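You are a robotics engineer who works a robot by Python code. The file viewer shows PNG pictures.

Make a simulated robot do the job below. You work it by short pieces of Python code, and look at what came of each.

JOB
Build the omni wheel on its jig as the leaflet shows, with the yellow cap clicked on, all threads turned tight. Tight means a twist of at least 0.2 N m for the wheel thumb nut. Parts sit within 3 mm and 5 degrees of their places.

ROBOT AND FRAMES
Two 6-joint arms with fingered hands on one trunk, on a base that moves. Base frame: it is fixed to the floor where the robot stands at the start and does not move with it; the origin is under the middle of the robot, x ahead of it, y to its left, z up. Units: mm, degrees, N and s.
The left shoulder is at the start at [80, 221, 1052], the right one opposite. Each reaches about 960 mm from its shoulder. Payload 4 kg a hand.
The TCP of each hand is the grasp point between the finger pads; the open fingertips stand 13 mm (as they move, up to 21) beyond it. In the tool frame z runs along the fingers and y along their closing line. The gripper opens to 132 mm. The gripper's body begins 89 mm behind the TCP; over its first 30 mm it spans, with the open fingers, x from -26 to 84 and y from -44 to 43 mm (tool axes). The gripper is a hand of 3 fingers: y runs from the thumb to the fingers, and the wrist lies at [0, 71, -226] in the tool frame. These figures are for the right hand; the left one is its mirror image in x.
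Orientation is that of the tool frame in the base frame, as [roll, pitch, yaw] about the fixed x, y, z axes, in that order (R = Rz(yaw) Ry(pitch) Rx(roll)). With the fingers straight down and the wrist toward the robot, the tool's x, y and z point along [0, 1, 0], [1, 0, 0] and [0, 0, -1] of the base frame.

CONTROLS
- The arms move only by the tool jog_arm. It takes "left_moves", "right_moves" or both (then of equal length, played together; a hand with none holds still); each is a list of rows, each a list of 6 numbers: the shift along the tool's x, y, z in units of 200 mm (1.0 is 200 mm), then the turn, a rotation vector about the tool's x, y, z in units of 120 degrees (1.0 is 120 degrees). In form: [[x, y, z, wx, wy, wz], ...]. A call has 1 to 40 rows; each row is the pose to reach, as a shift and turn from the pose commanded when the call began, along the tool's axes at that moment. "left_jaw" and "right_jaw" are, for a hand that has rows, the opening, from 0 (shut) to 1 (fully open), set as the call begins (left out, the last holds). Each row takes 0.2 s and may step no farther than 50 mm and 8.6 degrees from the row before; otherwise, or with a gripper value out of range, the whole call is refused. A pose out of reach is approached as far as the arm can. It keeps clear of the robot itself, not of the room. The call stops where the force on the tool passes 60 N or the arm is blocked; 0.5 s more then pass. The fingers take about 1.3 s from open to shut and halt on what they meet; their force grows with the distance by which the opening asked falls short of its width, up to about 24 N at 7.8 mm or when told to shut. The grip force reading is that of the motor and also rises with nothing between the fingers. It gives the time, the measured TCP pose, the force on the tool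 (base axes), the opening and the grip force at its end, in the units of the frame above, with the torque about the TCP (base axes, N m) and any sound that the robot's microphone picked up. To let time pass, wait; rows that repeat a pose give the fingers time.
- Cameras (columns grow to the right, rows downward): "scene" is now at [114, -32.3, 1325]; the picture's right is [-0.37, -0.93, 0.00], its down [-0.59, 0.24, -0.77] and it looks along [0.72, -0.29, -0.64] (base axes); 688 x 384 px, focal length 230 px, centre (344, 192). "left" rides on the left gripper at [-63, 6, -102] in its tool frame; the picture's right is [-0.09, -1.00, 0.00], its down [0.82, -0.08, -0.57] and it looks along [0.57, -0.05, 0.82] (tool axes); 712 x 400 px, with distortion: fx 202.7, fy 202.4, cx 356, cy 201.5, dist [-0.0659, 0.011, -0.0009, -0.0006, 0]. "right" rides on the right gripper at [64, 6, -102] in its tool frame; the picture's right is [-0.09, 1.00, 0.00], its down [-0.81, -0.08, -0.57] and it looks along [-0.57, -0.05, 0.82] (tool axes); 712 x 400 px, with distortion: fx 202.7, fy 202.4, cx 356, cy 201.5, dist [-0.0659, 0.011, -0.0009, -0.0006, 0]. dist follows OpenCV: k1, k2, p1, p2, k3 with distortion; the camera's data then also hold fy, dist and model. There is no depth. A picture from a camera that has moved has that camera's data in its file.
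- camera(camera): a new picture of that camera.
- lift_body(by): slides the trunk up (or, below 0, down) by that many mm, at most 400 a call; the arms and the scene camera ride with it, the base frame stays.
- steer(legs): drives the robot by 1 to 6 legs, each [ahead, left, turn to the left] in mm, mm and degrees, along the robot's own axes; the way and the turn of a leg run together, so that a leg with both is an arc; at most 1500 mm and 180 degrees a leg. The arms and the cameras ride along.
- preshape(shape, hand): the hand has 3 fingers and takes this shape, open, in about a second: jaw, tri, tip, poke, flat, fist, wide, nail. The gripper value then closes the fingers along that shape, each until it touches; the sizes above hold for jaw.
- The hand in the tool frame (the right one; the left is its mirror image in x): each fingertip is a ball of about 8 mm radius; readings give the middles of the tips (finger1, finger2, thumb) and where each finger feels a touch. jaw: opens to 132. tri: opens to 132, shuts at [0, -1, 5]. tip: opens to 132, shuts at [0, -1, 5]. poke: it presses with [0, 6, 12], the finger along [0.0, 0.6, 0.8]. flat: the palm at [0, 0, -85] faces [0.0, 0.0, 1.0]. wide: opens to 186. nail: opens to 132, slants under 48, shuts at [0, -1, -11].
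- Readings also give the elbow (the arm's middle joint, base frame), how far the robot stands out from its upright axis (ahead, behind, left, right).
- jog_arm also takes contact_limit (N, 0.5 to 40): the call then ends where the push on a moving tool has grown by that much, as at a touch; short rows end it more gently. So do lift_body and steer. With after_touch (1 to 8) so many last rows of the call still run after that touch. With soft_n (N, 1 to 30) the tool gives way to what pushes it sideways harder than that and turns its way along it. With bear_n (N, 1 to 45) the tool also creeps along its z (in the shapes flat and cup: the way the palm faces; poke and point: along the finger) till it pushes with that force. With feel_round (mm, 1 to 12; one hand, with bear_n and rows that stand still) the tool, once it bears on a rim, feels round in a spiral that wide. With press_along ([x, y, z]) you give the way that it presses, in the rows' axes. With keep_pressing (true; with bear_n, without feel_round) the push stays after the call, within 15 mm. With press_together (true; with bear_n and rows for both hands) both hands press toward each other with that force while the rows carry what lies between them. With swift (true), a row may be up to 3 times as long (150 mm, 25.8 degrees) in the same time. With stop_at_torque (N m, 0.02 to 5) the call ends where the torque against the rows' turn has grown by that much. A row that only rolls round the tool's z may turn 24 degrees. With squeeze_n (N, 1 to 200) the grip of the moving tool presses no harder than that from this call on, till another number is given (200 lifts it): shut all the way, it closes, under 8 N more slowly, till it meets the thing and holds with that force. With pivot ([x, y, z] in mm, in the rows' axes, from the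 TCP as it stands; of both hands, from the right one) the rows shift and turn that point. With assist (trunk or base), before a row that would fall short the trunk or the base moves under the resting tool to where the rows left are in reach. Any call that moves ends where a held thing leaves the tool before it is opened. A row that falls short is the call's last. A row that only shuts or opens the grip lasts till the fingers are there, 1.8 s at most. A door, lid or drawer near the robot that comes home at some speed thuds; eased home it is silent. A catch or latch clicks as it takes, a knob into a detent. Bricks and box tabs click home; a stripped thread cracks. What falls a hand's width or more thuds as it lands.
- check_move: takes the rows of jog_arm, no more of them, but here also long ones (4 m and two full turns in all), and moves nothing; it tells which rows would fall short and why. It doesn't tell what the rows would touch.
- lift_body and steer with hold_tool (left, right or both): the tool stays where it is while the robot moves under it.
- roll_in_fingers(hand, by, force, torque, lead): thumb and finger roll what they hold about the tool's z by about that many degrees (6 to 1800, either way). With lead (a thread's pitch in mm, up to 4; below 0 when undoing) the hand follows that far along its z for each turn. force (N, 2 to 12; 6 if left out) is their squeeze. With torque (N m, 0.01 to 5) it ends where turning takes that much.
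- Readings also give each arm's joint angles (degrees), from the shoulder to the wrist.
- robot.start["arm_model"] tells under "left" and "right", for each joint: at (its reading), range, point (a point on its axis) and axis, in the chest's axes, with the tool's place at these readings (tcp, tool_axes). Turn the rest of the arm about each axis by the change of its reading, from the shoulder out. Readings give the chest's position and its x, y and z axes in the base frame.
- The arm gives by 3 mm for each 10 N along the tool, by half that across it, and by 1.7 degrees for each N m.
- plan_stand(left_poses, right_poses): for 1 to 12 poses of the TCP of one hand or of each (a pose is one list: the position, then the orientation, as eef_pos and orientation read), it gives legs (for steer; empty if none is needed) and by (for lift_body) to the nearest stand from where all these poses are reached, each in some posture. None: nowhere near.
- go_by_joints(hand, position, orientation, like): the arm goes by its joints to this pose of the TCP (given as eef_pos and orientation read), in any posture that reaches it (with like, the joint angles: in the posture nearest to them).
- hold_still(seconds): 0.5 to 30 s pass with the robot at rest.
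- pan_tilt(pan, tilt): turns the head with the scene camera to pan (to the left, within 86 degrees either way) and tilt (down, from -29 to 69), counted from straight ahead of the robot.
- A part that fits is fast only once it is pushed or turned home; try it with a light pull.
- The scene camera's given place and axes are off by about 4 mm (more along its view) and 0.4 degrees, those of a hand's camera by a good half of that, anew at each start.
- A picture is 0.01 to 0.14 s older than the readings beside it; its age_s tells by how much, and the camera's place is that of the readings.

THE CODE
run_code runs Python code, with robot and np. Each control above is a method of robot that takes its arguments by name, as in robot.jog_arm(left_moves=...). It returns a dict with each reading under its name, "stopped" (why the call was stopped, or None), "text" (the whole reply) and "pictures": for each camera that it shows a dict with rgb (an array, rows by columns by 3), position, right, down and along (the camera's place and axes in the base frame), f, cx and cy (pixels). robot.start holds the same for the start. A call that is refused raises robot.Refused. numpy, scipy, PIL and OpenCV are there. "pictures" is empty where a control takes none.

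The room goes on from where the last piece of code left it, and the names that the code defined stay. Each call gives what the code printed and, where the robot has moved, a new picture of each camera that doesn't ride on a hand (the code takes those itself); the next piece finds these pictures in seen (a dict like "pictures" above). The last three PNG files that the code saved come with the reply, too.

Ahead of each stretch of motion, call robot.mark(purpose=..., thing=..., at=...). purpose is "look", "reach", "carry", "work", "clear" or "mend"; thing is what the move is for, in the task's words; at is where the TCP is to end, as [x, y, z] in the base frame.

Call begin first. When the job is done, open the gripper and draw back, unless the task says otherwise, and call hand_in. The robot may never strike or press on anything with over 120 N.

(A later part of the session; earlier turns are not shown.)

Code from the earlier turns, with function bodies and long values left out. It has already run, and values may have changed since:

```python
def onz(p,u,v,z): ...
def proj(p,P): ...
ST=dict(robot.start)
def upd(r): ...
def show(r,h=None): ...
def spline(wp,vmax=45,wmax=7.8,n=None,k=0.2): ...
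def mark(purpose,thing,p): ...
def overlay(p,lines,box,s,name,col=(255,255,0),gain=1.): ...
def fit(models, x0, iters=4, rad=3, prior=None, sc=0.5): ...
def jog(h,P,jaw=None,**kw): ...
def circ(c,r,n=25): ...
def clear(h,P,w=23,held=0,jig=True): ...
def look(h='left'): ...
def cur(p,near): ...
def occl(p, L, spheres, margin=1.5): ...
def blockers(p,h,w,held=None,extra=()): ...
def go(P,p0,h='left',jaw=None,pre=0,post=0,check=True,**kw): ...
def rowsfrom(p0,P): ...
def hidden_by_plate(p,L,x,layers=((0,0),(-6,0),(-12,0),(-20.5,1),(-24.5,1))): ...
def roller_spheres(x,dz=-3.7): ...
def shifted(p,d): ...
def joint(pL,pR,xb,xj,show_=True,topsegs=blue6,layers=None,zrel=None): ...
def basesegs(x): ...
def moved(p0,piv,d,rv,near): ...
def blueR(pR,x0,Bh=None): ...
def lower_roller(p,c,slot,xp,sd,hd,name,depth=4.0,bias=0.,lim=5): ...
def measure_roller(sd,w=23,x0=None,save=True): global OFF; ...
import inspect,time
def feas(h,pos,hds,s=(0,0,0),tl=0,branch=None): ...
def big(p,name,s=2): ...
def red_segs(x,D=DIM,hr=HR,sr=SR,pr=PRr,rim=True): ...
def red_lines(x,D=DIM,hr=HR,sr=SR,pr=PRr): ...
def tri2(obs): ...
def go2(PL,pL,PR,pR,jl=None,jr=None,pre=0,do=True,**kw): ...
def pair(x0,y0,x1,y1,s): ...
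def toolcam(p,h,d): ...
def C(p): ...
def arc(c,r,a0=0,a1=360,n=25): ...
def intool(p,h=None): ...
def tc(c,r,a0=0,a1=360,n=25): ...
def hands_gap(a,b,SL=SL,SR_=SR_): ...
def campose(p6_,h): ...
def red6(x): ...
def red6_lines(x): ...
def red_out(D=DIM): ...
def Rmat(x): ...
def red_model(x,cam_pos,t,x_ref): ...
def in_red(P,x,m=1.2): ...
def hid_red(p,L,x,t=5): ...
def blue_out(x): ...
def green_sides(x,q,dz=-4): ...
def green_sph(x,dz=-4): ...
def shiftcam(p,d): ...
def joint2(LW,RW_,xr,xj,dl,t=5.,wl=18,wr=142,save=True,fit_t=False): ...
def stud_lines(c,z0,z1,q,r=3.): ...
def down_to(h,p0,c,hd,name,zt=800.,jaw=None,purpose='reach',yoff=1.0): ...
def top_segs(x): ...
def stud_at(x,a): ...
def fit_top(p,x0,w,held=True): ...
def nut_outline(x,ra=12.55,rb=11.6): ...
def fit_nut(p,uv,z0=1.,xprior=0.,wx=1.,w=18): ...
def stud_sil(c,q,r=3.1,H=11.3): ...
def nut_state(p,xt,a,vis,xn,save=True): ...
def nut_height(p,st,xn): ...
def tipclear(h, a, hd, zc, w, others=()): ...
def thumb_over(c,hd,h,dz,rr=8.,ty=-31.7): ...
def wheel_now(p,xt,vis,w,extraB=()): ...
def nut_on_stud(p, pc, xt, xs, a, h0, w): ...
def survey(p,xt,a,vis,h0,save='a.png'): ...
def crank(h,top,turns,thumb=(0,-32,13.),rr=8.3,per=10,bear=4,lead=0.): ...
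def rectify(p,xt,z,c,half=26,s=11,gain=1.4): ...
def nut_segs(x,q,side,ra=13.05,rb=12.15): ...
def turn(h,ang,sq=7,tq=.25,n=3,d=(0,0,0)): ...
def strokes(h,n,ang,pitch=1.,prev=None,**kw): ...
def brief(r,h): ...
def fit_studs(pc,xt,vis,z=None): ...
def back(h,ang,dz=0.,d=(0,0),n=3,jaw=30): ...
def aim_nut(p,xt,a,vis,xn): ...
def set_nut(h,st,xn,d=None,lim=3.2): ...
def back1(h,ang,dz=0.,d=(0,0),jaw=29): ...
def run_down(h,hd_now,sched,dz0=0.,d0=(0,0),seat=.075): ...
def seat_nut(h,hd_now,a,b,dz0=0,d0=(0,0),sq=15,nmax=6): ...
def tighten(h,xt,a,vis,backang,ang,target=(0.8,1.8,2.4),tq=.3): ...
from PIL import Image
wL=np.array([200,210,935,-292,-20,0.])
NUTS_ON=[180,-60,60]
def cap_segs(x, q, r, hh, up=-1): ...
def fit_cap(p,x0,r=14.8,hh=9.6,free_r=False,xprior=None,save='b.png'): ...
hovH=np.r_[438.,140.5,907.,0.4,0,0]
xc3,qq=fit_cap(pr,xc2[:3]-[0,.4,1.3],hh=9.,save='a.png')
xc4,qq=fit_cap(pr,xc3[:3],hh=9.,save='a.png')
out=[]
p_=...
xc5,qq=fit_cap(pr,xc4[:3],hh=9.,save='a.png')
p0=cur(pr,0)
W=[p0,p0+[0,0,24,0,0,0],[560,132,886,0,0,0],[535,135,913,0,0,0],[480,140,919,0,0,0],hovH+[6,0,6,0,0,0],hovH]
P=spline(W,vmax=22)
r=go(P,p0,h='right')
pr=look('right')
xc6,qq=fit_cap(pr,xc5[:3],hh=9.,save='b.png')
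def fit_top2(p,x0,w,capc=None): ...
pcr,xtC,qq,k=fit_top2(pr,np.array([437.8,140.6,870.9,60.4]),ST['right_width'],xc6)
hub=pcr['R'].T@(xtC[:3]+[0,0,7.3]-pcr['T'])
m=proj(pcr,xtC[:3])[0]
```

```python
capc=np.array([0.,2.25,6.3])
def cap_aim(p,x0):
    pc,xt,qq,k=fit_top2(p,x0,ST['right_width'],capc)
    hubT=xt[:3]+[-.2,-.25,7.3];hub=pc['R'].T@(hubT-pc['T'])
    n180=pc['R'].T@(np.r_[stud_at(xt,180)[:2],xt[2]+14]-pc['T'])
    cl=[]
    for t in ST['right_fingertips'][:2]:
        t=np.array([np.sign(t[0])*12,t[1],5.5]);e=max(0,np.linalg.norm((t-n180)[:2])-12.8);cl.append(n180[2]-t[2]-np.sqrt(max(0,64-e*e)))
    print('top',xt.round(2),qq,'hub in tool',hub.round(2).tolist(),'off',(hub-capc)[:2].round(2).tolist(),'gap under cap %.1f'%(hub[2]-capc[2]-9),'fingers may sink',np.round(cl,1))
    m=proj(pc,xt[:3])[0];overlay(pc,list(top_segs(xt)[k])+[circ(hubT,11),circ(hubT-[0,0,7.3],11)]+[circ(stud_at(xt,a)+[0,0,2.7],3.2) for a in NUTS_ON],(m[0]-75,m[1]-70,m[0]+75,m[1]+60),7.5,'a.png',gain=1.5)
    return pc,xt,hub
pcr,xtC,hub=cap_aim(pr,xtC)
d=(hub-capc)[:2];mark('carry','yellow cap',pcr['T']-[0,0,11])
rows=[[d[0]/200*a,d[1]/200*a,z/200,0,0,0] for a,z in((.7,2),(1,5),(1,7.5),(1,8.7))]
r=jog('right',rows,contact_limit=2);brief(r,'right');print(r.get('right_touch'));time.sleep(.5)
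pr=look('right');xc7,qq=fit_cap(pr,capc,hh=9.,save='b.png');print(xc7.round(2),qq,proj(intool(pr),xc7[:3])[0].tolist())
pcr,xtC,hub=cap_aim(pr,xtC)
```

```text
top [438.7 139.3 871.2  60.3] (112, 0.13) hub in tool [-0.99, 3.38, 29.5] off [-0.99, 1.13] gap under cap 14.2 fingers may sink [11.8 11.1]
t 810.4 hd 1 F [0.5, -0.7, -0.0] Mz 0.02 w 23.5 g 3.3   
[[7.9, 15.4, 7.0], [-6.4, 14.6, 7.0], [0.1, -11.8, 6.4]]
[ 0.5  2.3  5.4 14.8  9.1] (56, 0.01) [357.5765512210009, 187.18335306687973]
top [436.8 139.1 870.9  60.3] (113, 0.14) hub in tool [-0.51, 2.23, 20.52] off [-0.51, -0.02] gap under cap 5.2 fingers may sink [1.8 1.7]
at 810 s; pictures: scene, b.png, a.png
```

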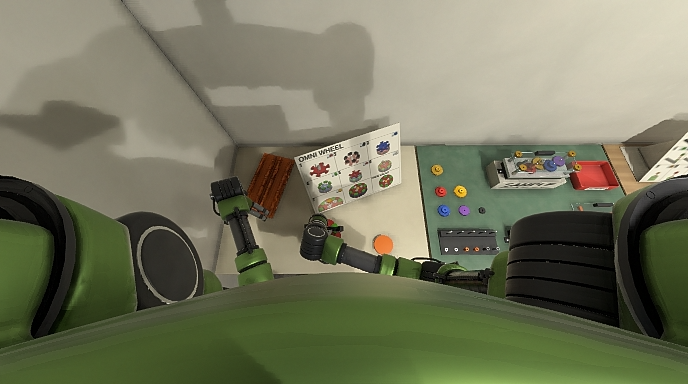

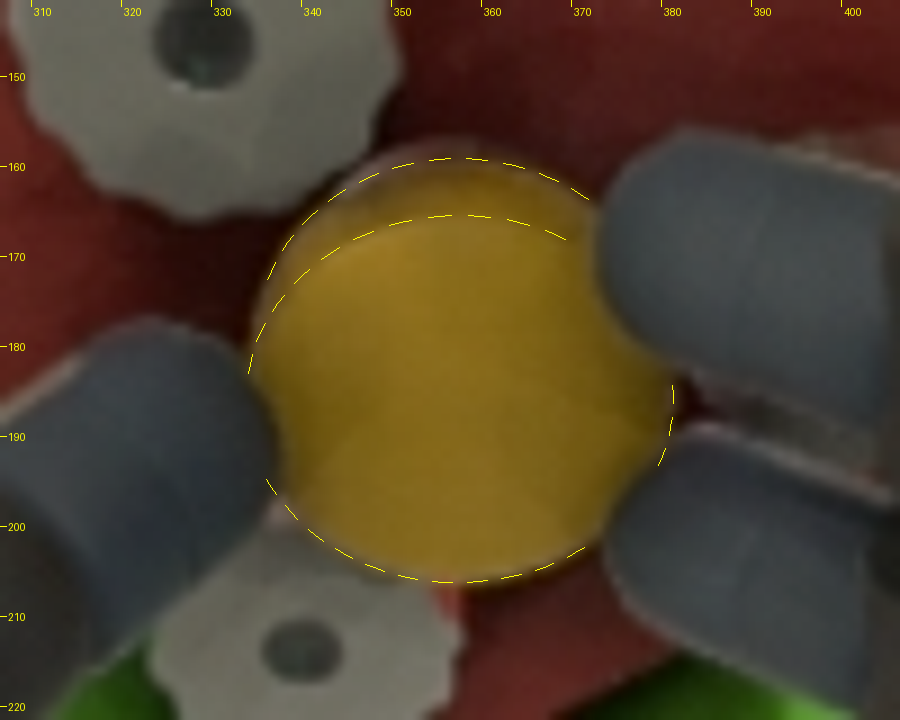

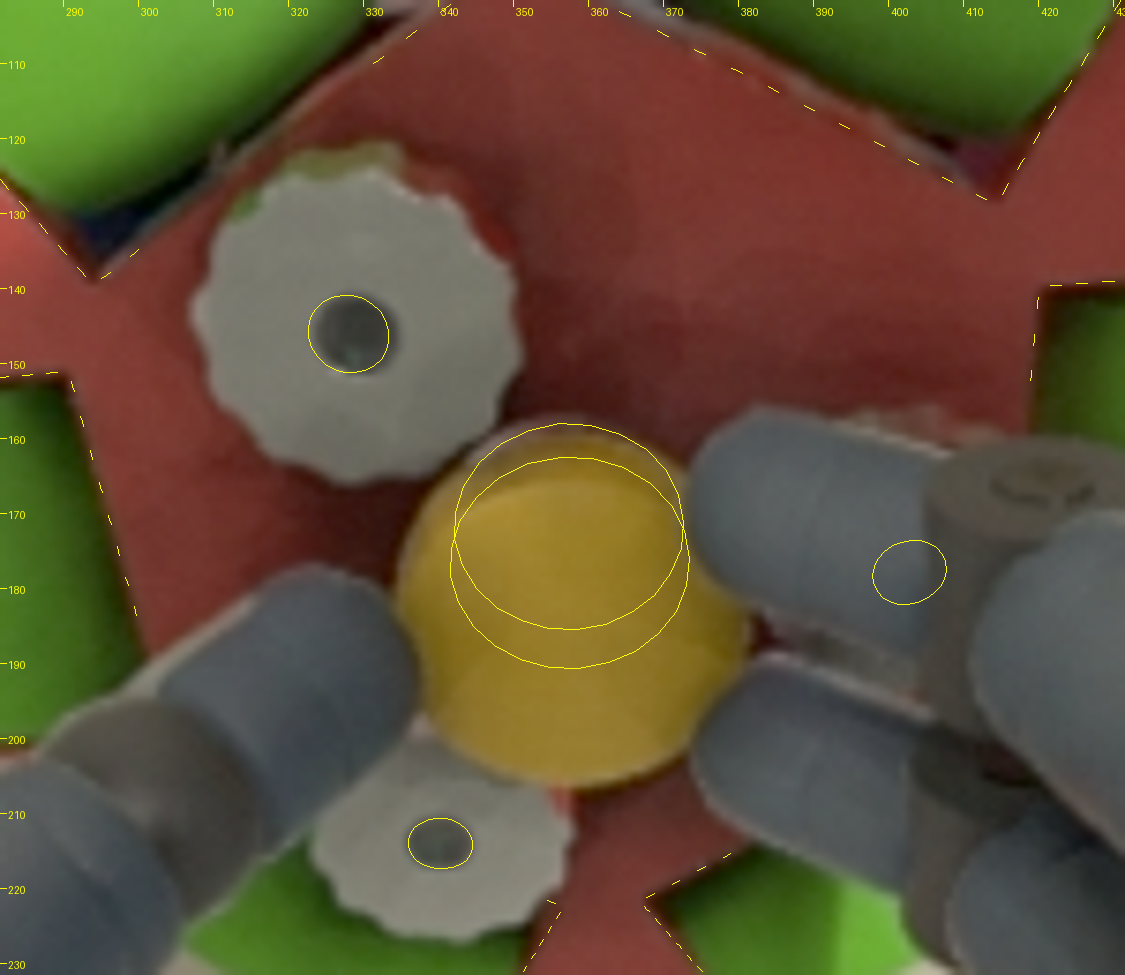

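```python
rows=[[-.45/200,0,1.3/200,0,0,0]]*2
r=jog('right',rows,jaw=0,squeeze_n=2);brief(r,'right');print(ST['right_fingertips'],r.get('right_touch'));time.sleep(.4)
pr=look('right');xc7,qq=fit_cap(pr,capc,hh=9.,save='b.png');print(xc7.round(2),qq,proj(intool(pr),xc7[:3])[0].tolist())
pcr,xtC,hub=cap_aim(pr,xtC)
```

```text
t 811.2 hd 1 F [1.0, 0.5, -3.2] Mz 0.02 w 22.9 g 1.8 [[6.8, 18.8, 10.9], [-6.4, 16.4, 7.3], [0.7, -13.2, 5.8]]  
[[11.3, 19.8, 4.5], [-12.1, 19.7, 5.2], [-0.5, -19.9, 3.8]] [[6.8, 18.8, 10.9], [-6.4, 16.4, 7.3], [0.7, -13.2, 5.8]]
[ 0.3  1.8  6.1 14.8  8.9] (57, 0.03) [356.82596745061926, 186.9757961513165]
top [437.6 138.1 871.7  60.4] (116, 0.14) hub in tool [0.17, 1.95, 20.01] off [0.17, -0.3] gap under cap 4.7 fingers may sink [1.  1.4]
at 811 s; pictures: scene, b.png, a.png
```

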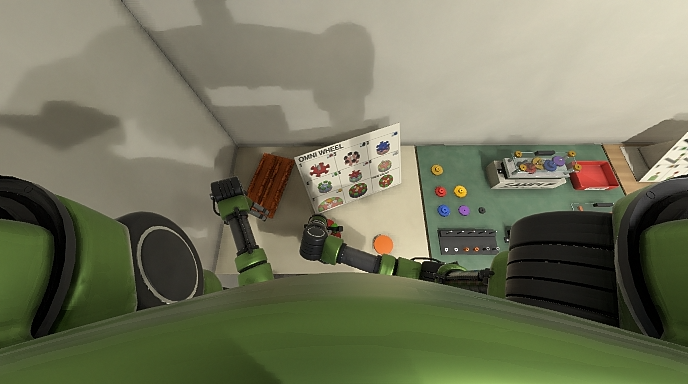

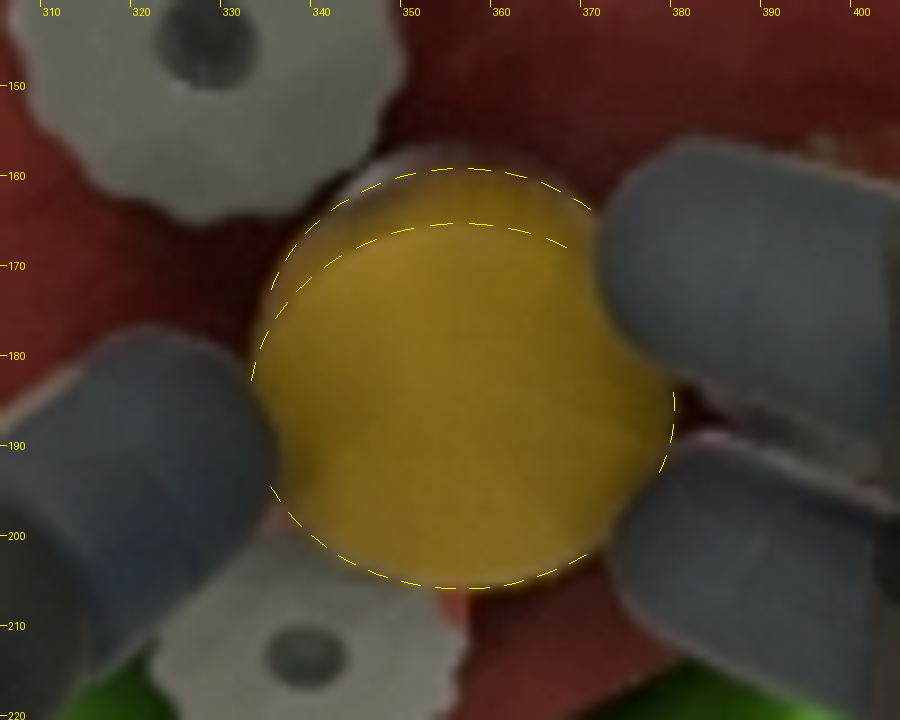

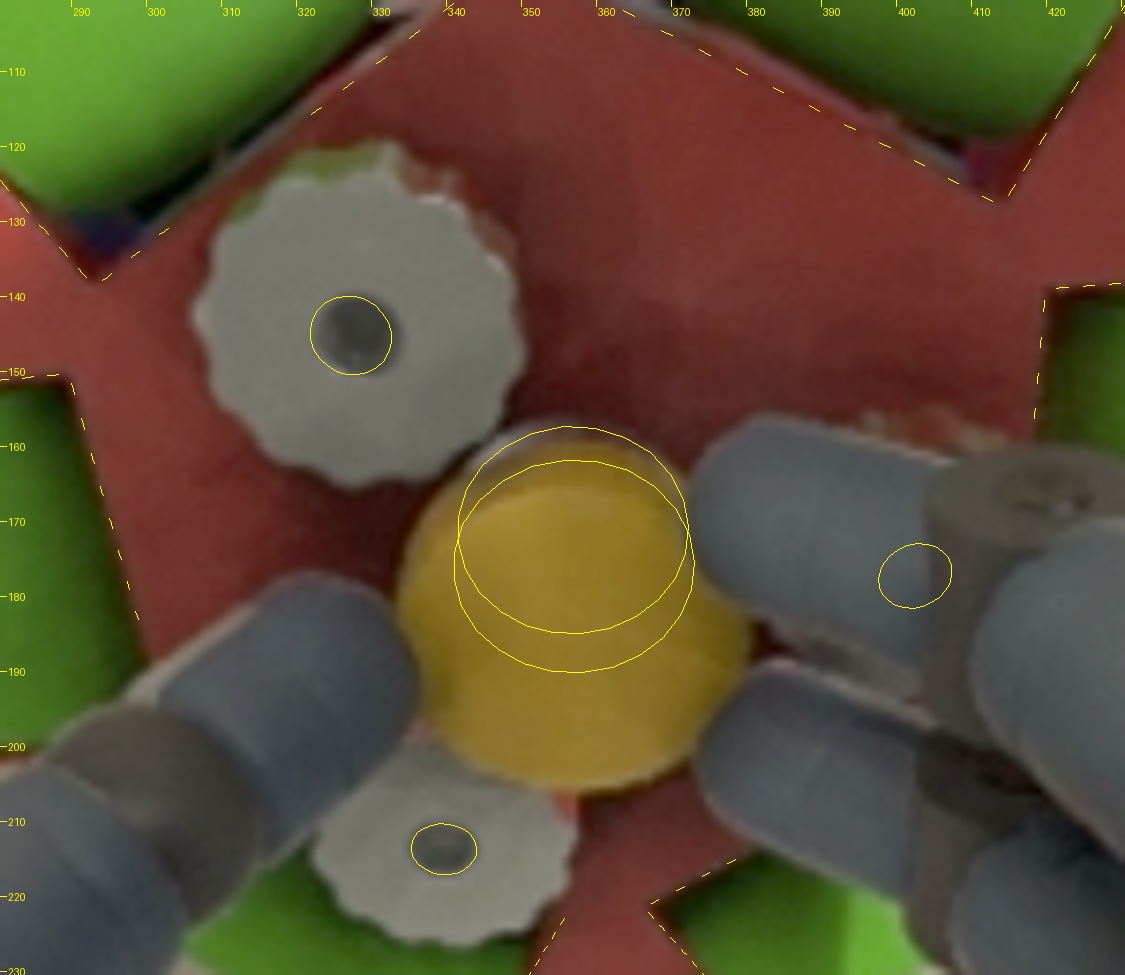

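```python
r=jog('right',[[0,0,-1.4/200,0,0,0]]*2);brief(r,'right');print(r.get('right_touch'));time.sleep(.4)
pr=look('right');xc7,qq=fit_cap(pr,capc,hh=9.,save=None);uv=proj(intool(pr),xc7[:3])[0];cc=onz(intool(pr),*uv,6.3);print(xc7.round(2),qq,cc.round(2))
pcr,xtC,hub=cap_aim(pr,xtC);off=(hub-cc)[:2];print('off',off.round(2))
if np.linalg.norm(off)<.5:
    r=jog('right',[[0.]*6],jaw=28);brief(r,'right');time.sleep(.4)
    pr=look('right');RC4=pr;pcr,xtC,hub=cap_aim(pr,xtC)
    m=proj(intool(pr),hub)[0];Image.fromarray(pr['rgb']).crop((int(m[0])-50,int(m[1])-40,int(m[0])+50,int(m[1])+45)).resize((1000,850),Image.BICUBIC).point(lambda v:min(255,int(v*1.6))).save('b.png')
```

```text
t 812.0 hd 1 F [-0.1, -0.9, -0.3] Mz -0.05 w 22.9 g 2.3   
[[7.9, 14.7, 7.6], [-6.9, 13.9, 7.1], [-0.4, -11.8, 5.9]]
[ 0.6  1.9  5.6 14.8  8.7] (58, 0.02) [0.2 1.9 6.3]
top [437.5 140.2 870.3  60.2] (109, 0.14) hub in tool [0.16, 2.27, 20.81] off [0.16, 0.02] gap under cap 5.5 fingers may sink [1.9 2.4]
off [-0.1  0.4]
t 812.9 hd 1 F [0.2, -0.8, -0.3] Mz -0.02 w 26.6 g 0.1 [[7.0, 22.3, 13.7], None, None]  
top [437.6 140.2 870.1  60.2] (111, 0.14) hub in tool [0.09, 2.47, 21.0] off [0.09, 0.22] gap under cap 5.7 fingers may sink [1.9 2.1]
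at 813 s; pictures: scene, a.png, b.png
```

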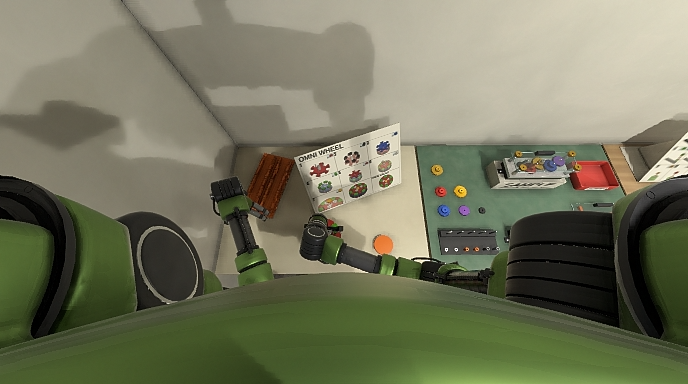

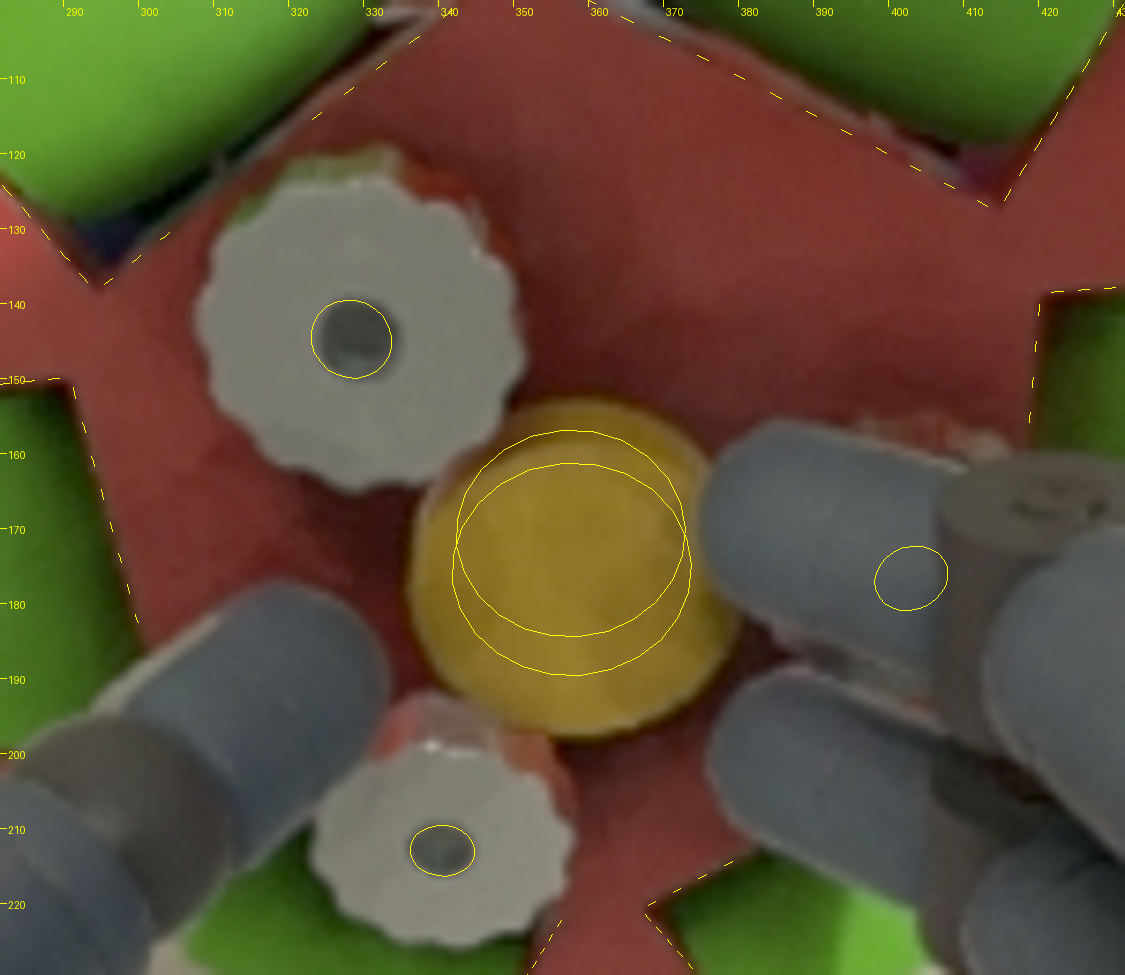

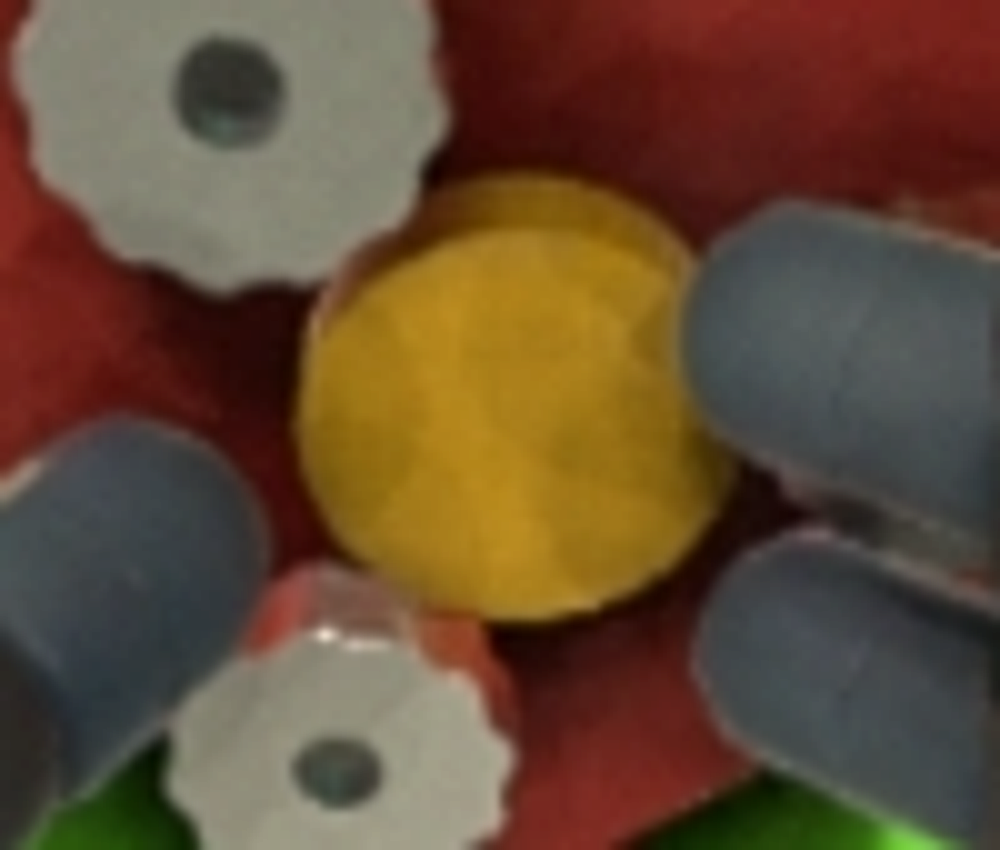

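```python
def cap_on(p,hub,z0=None,save='b.png'):
    q=intool(p)
    x,qq=fit_cap(p,np.r_[hub[:2],hub[2]-4.5 if z0 is None else z0],hh=9.,save=save)
    uv=proj(q,x[:3])[0];best=min(((np.linalg.norm((onz(q,*uv,z)-hub)[:2]),z) for z in np.arange(hub[2]-15,hub[2]+3,.05)))
    print('cap',x.round(2),qq,'top over plate by size %.1f, if centred %.2f (miss %.2f)'%(hub[2]+7.3-x[2],hub[2]+7.3-best[1],best[0]),'off',(x[:2]-hub[:2]).round(2))
    return x,best[1]
xcap,zc=cap_on(pr,hub);print(hub)
```

```text
cap [ 0.1  3.  16.5 14.8  9.3] (65, 0.08) top over plate by size 11.8, if centred 11.80 (miss 0.51) off [-0.   0.5]
[ 0.1  2.5 21. ]
at 813 s; pictures: b.png
```

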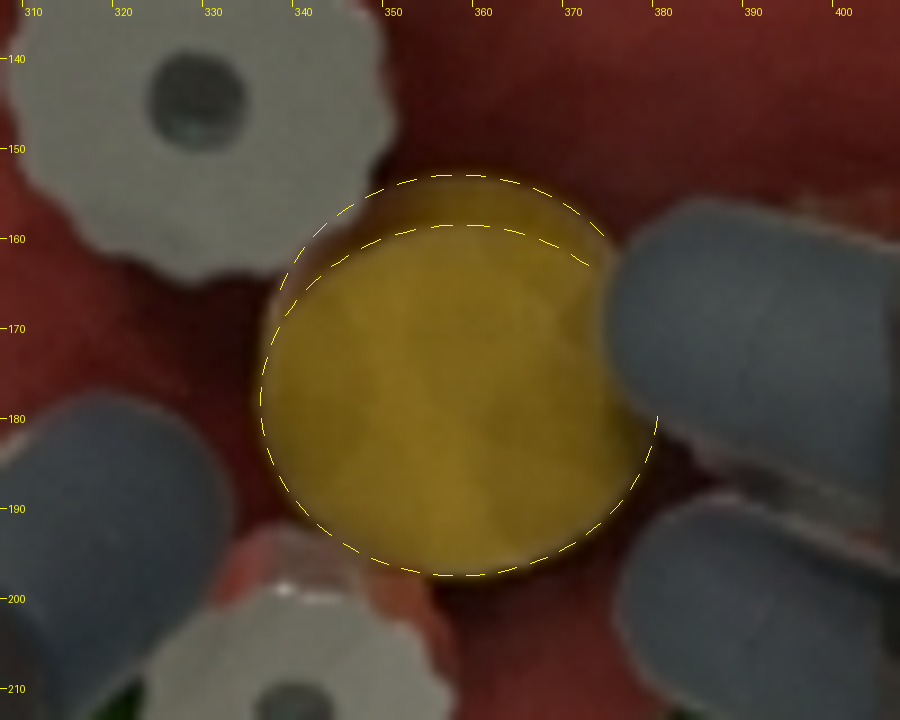

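```python
mark('work','yellow cap',pcr['T']-[0,0,5])
rows=[[0,0,-.3/200,0,0,0],[0,.4/200,-.3/200,0,0,0],[0,.4/200,0,0,0,0]]+[[0,.4/200,z/200,0,0,0] for z in np.arange(1.5,14.1,1.25)]
r=jog('right',rows,jaw=0,squeeze_n=200,contact_limit=20);brief(r,'right');print(r['text']);time.sleep(.3)
pr=look('right');RC5=pr;pcr,xtC,hub=cap_aim(pr,xtC)
```

```text
t 817.0 hd 1 F [0.6, 1.4, -4.2] Mz 0.01 w 0.0 g 24.8  snap stopped in row 13 (right hand): the force on the tool changed by as much as was asked; the commanded pose now lies on th
time_s: 817.0
left_eef_pos: [802.4, -11.9, 935.0]
left_orientation: [159.8, 0.0, -47.8]
left_ft_force: [-0.1, 0.2, 0.9]
left_wrist_torque: [-0.03, -0.05, 0.03]
left_width: 31.9
left_grasp_force: 0.0
left_shape: tip
left_fingertips: [[-12.4, 23.4, 5.4], [12.1, 23.6, 4.6], [-0.4, -25.3, 4.0]]
left_joint angles: [24.8, -16.0, 0.0, 110.0, -13.7, -79.5, -136.0]
left_elbow: [464.8, -0.1, 1187.3]
right_eef_pos: [637.9, -193.3, 895.8]
right_orientation: [179.6, 0.2, -115.0]
right_ft_force: [-1.5, 0.0, 4.2]
right_wrist_torque: [0.02, -0.02, 0.01]
right_width: 0.0
right_grasp_force: 24.8
right_shape: tip
right_fingertips: [[11.9, 2.3, 2.8], [-12.0, 1.2, 4.1], [0.4, 0.3, 1.8]]
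right_joint angles: [-70.7, -7.3, 0.0, 94.0, 141.6, 74.6, 76.5]
right_elbow: [331.3, -406.1, 1182.8]
right joints allow a turn about the tool's z of: [70.0, -40.0]
trunk travel left (down, up): [-809.0, 31.0]
robot x, y, heading: [363.7, -163.7, -25.7]
stands out: [394.0, 290.0, 418.0, 311.0]
chest position: [366.5, -164.2, 1555.9]
chest axes: [[0.9002, -0.4355, -0.001], [0.4355, 0.9002, -0.0007], [0.0012, 0.0002, 1.0]]
head pan, tilt: [0.1, 68.7]
heard: snap
stopped in row 13 (right hand): the force on the tool changed by as much as was asked; the commanded pose now lies on the row's line, as far along as the tool got
top [437.5 141.  871.   60.2] (116, 0.15) hub in tool [0.93, 1.36, 18.56] off [0.93, -0.89] gap under cap 3.3 fingers may sink [6.5 6.5]
at 817 s; pictures: scene, a.png
```

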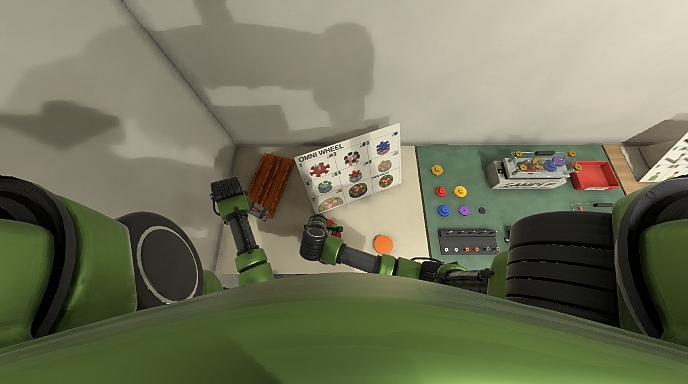

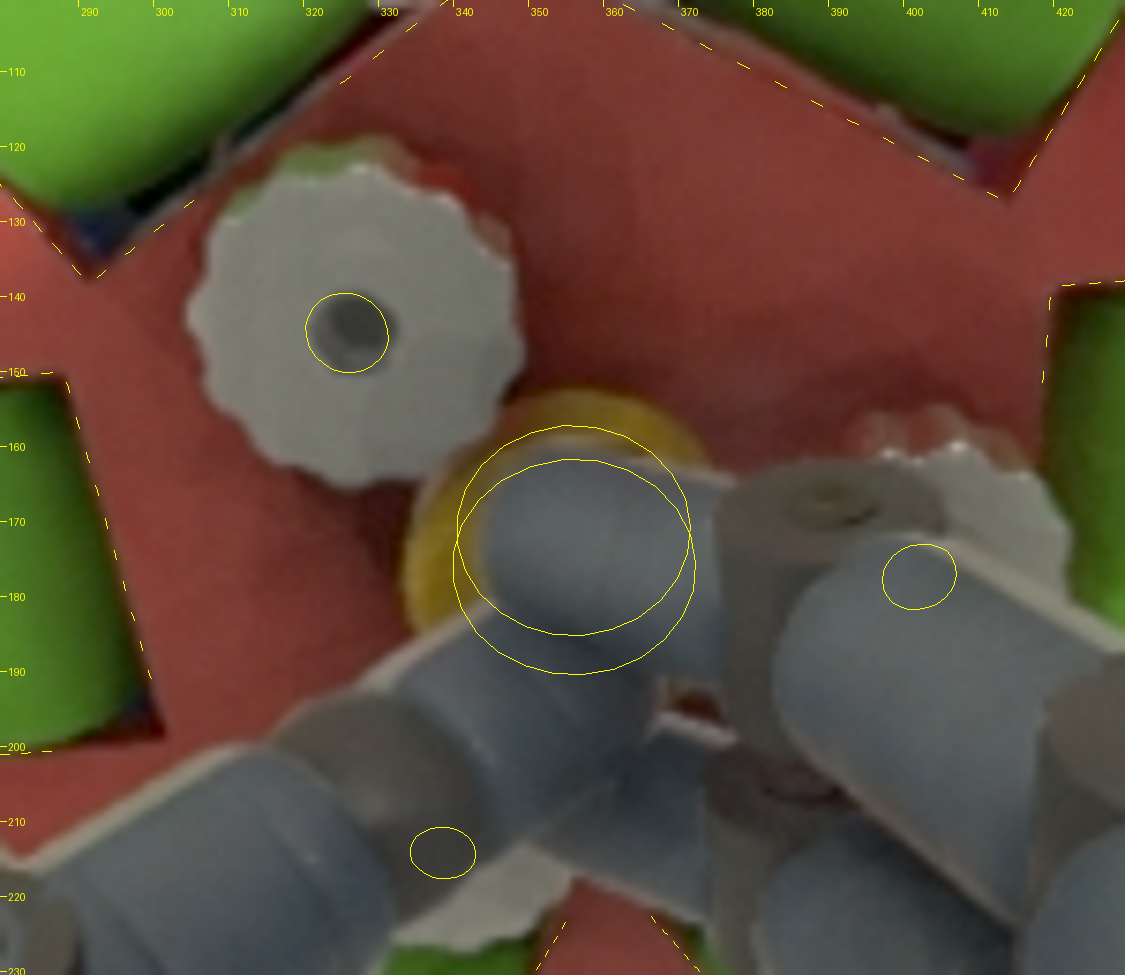

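```python
mark('clear','yellow cap',pcr['T']+[0,0,48])
r=jog('right',[[0,0,-z/200,0,0,0] for z in(6,18,36,48)]);brief(r,'right');time.sleep(.5)
pr=look('right');RC6=pr;print(cur(pr,0).round(1))
capc0=capc.copy();pcr,xtC,qq,k=fit_top2(pr,xtC,ST['right_width'],None);print(xtC,qq)
hub=pcr['R'].T@(xtC[:3]+[-.2,-.25,7.3]-pcr['T'])
xcap,zc=cap_on(pr,hub,z0=hub[2]-2.5)
Image.fromarray(pr['rgb']).crop((230,40,490,250)).resize((1300,1050),Image.BICUBIC).point(lambda v:min(255,int(v*1.4))).save('a.png')
```

```text
t 818.2 hd 1 F [0.3, -0.4, 0.7] Mz 0.02 w 0.0 g 23.9   
[438.  140.4 943.8   0.6  -0.2   0.1]
[438.8 139.1 872.3  60.3] (120, 0.14)
cap [ 1.2  1.4 59.5 14.8  9.4] (58, 0.02) top over plate by size 12.0, if centred 10.80 (miss 0.04) off [0.5 0.1]
at 818 s; pictures: scene, b.png, a.png
```

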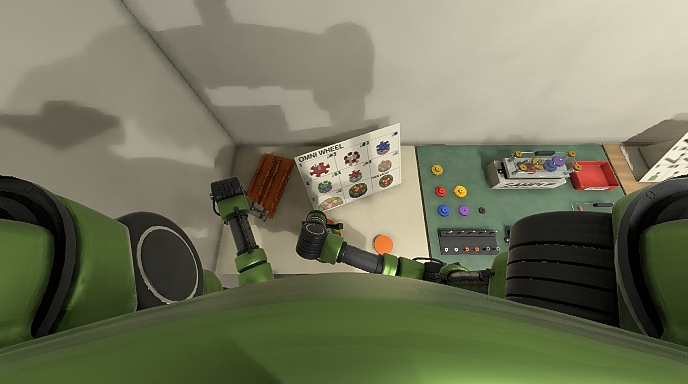

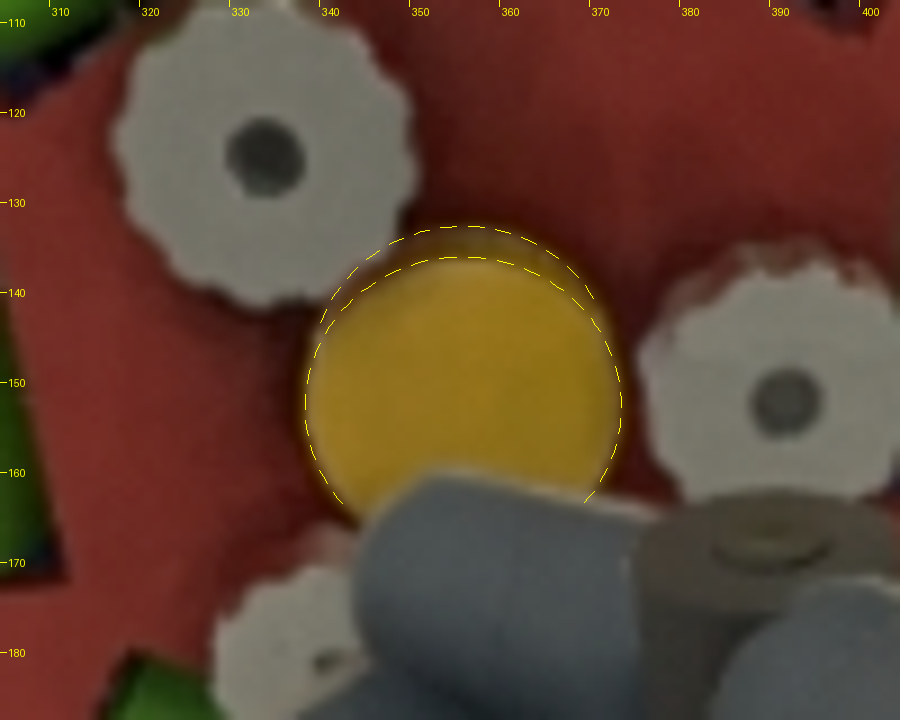

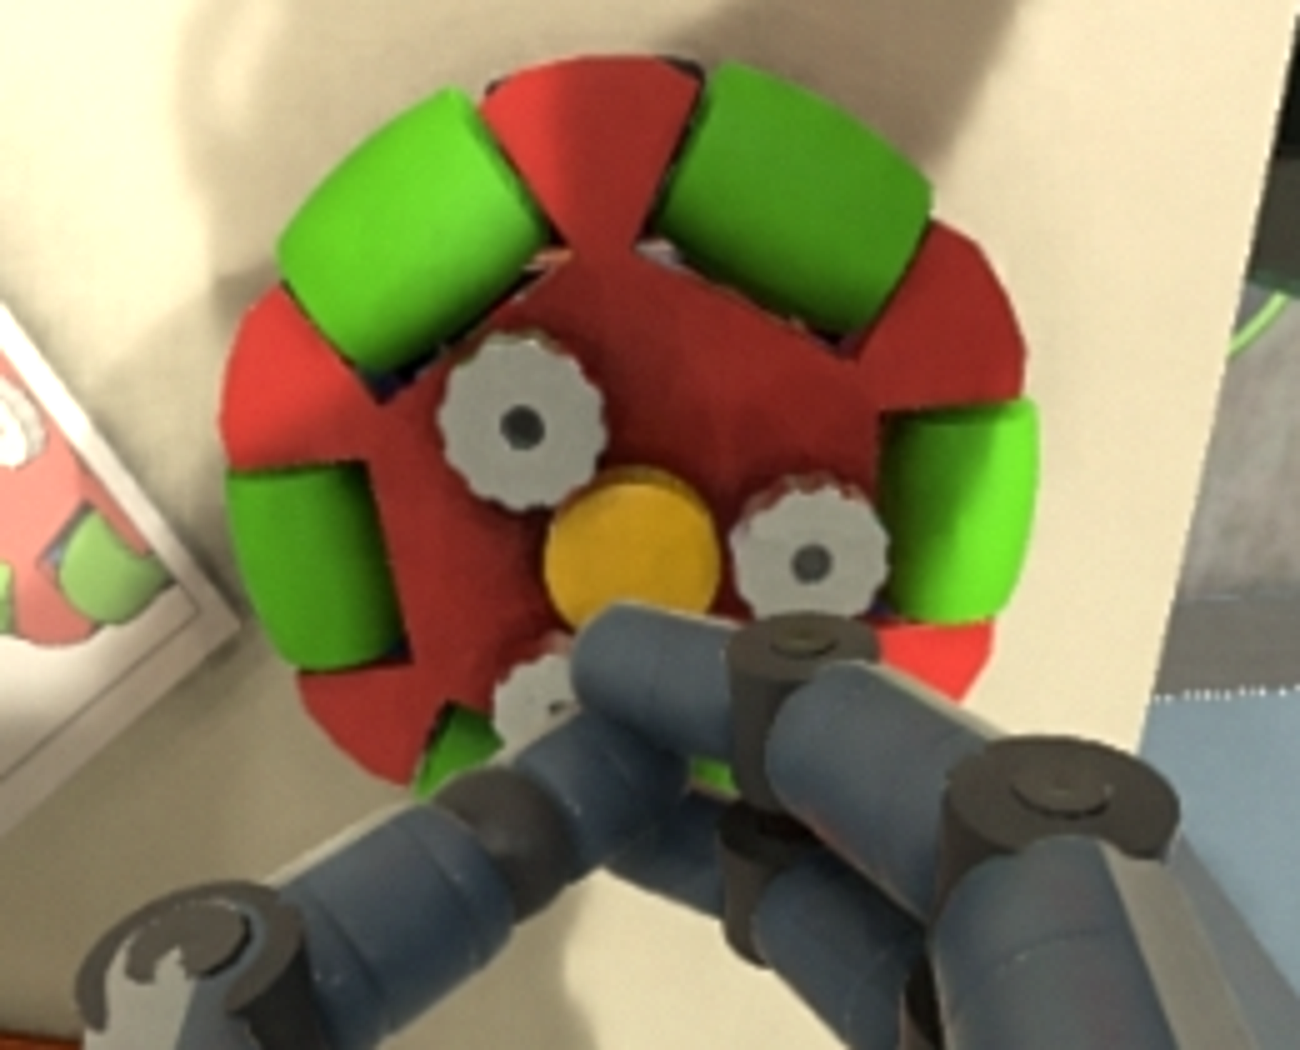

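```python
p0=cur(pr,0);wR=np.array([610,105,955,-8,0,0.])
P=spline([p0,[520,125,955,-3,0,0],wR]);print(clear('right',P,90),clear('left',[wL],90))
mark('clear','omni wheel',wR)
rr=rowsfrom(p0,P);rr+=[rr[-1]]
print(robot.check_move(right_moves=rr)['text'].split('\n')[0])
r=upd(robot.jog_arm(right_moves=rr,left_moves=[[0.]*6]*len(rr),right_jaw=.7,left_jaw=.7));show(r);time.sleep(.5)
pr=look('right');RC7=pr;pl=look('left')
Image.fromarray(pr['rgb']).resize((1424,800),Image.LANCZOS).save('a.png')
pc_=C(pr);m=proj(pc_,xtC[:3])[0];Image.fromarray(pr['rgb']).crop((int(m[0])-80,int(m[1])-75,int(m[0])+80,int(m[1])+55)).resize((1280,1040),Image.BICUBIC).save('b.png')
Image.fromarray(pl['rgb']).resize((1424,800),Image.LANCZOS).save('c.png')
```

```text
{'wheel': (48.5, 0), 'stud': (57.1, 0)} {}
every row is in reach
t 820.6 stopped None
left [801.6, -11.8, 934.9] [159.9, 0.0, -47.8] F [-0.1, 1.3, -0.9] M [-0.04, 0.03, -0.01] w 93.3 g 0.0 q [25.0, -16.0, 0.0, 109.9, -13.6, -79.4, -136.2]
right [529.6, -334.4, 953.0] [179.8, 0.0, -123.7] F [-0.3, 0.6, -0.5] M [0.02, 0.0, 0.0] w 92.2 g 0.1 q [-63.9, -33.5, 0.0, 122.5, 141.3, 77.6, 76.5]
   >> ["left joints allow a turn about the tool's z of: [30.0, -60.0]", "right joints allow a turn about the tool's z of: [50.0, -40.0]"]
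at 821 s; pictures: scene, a.png, b.png, c.png
```

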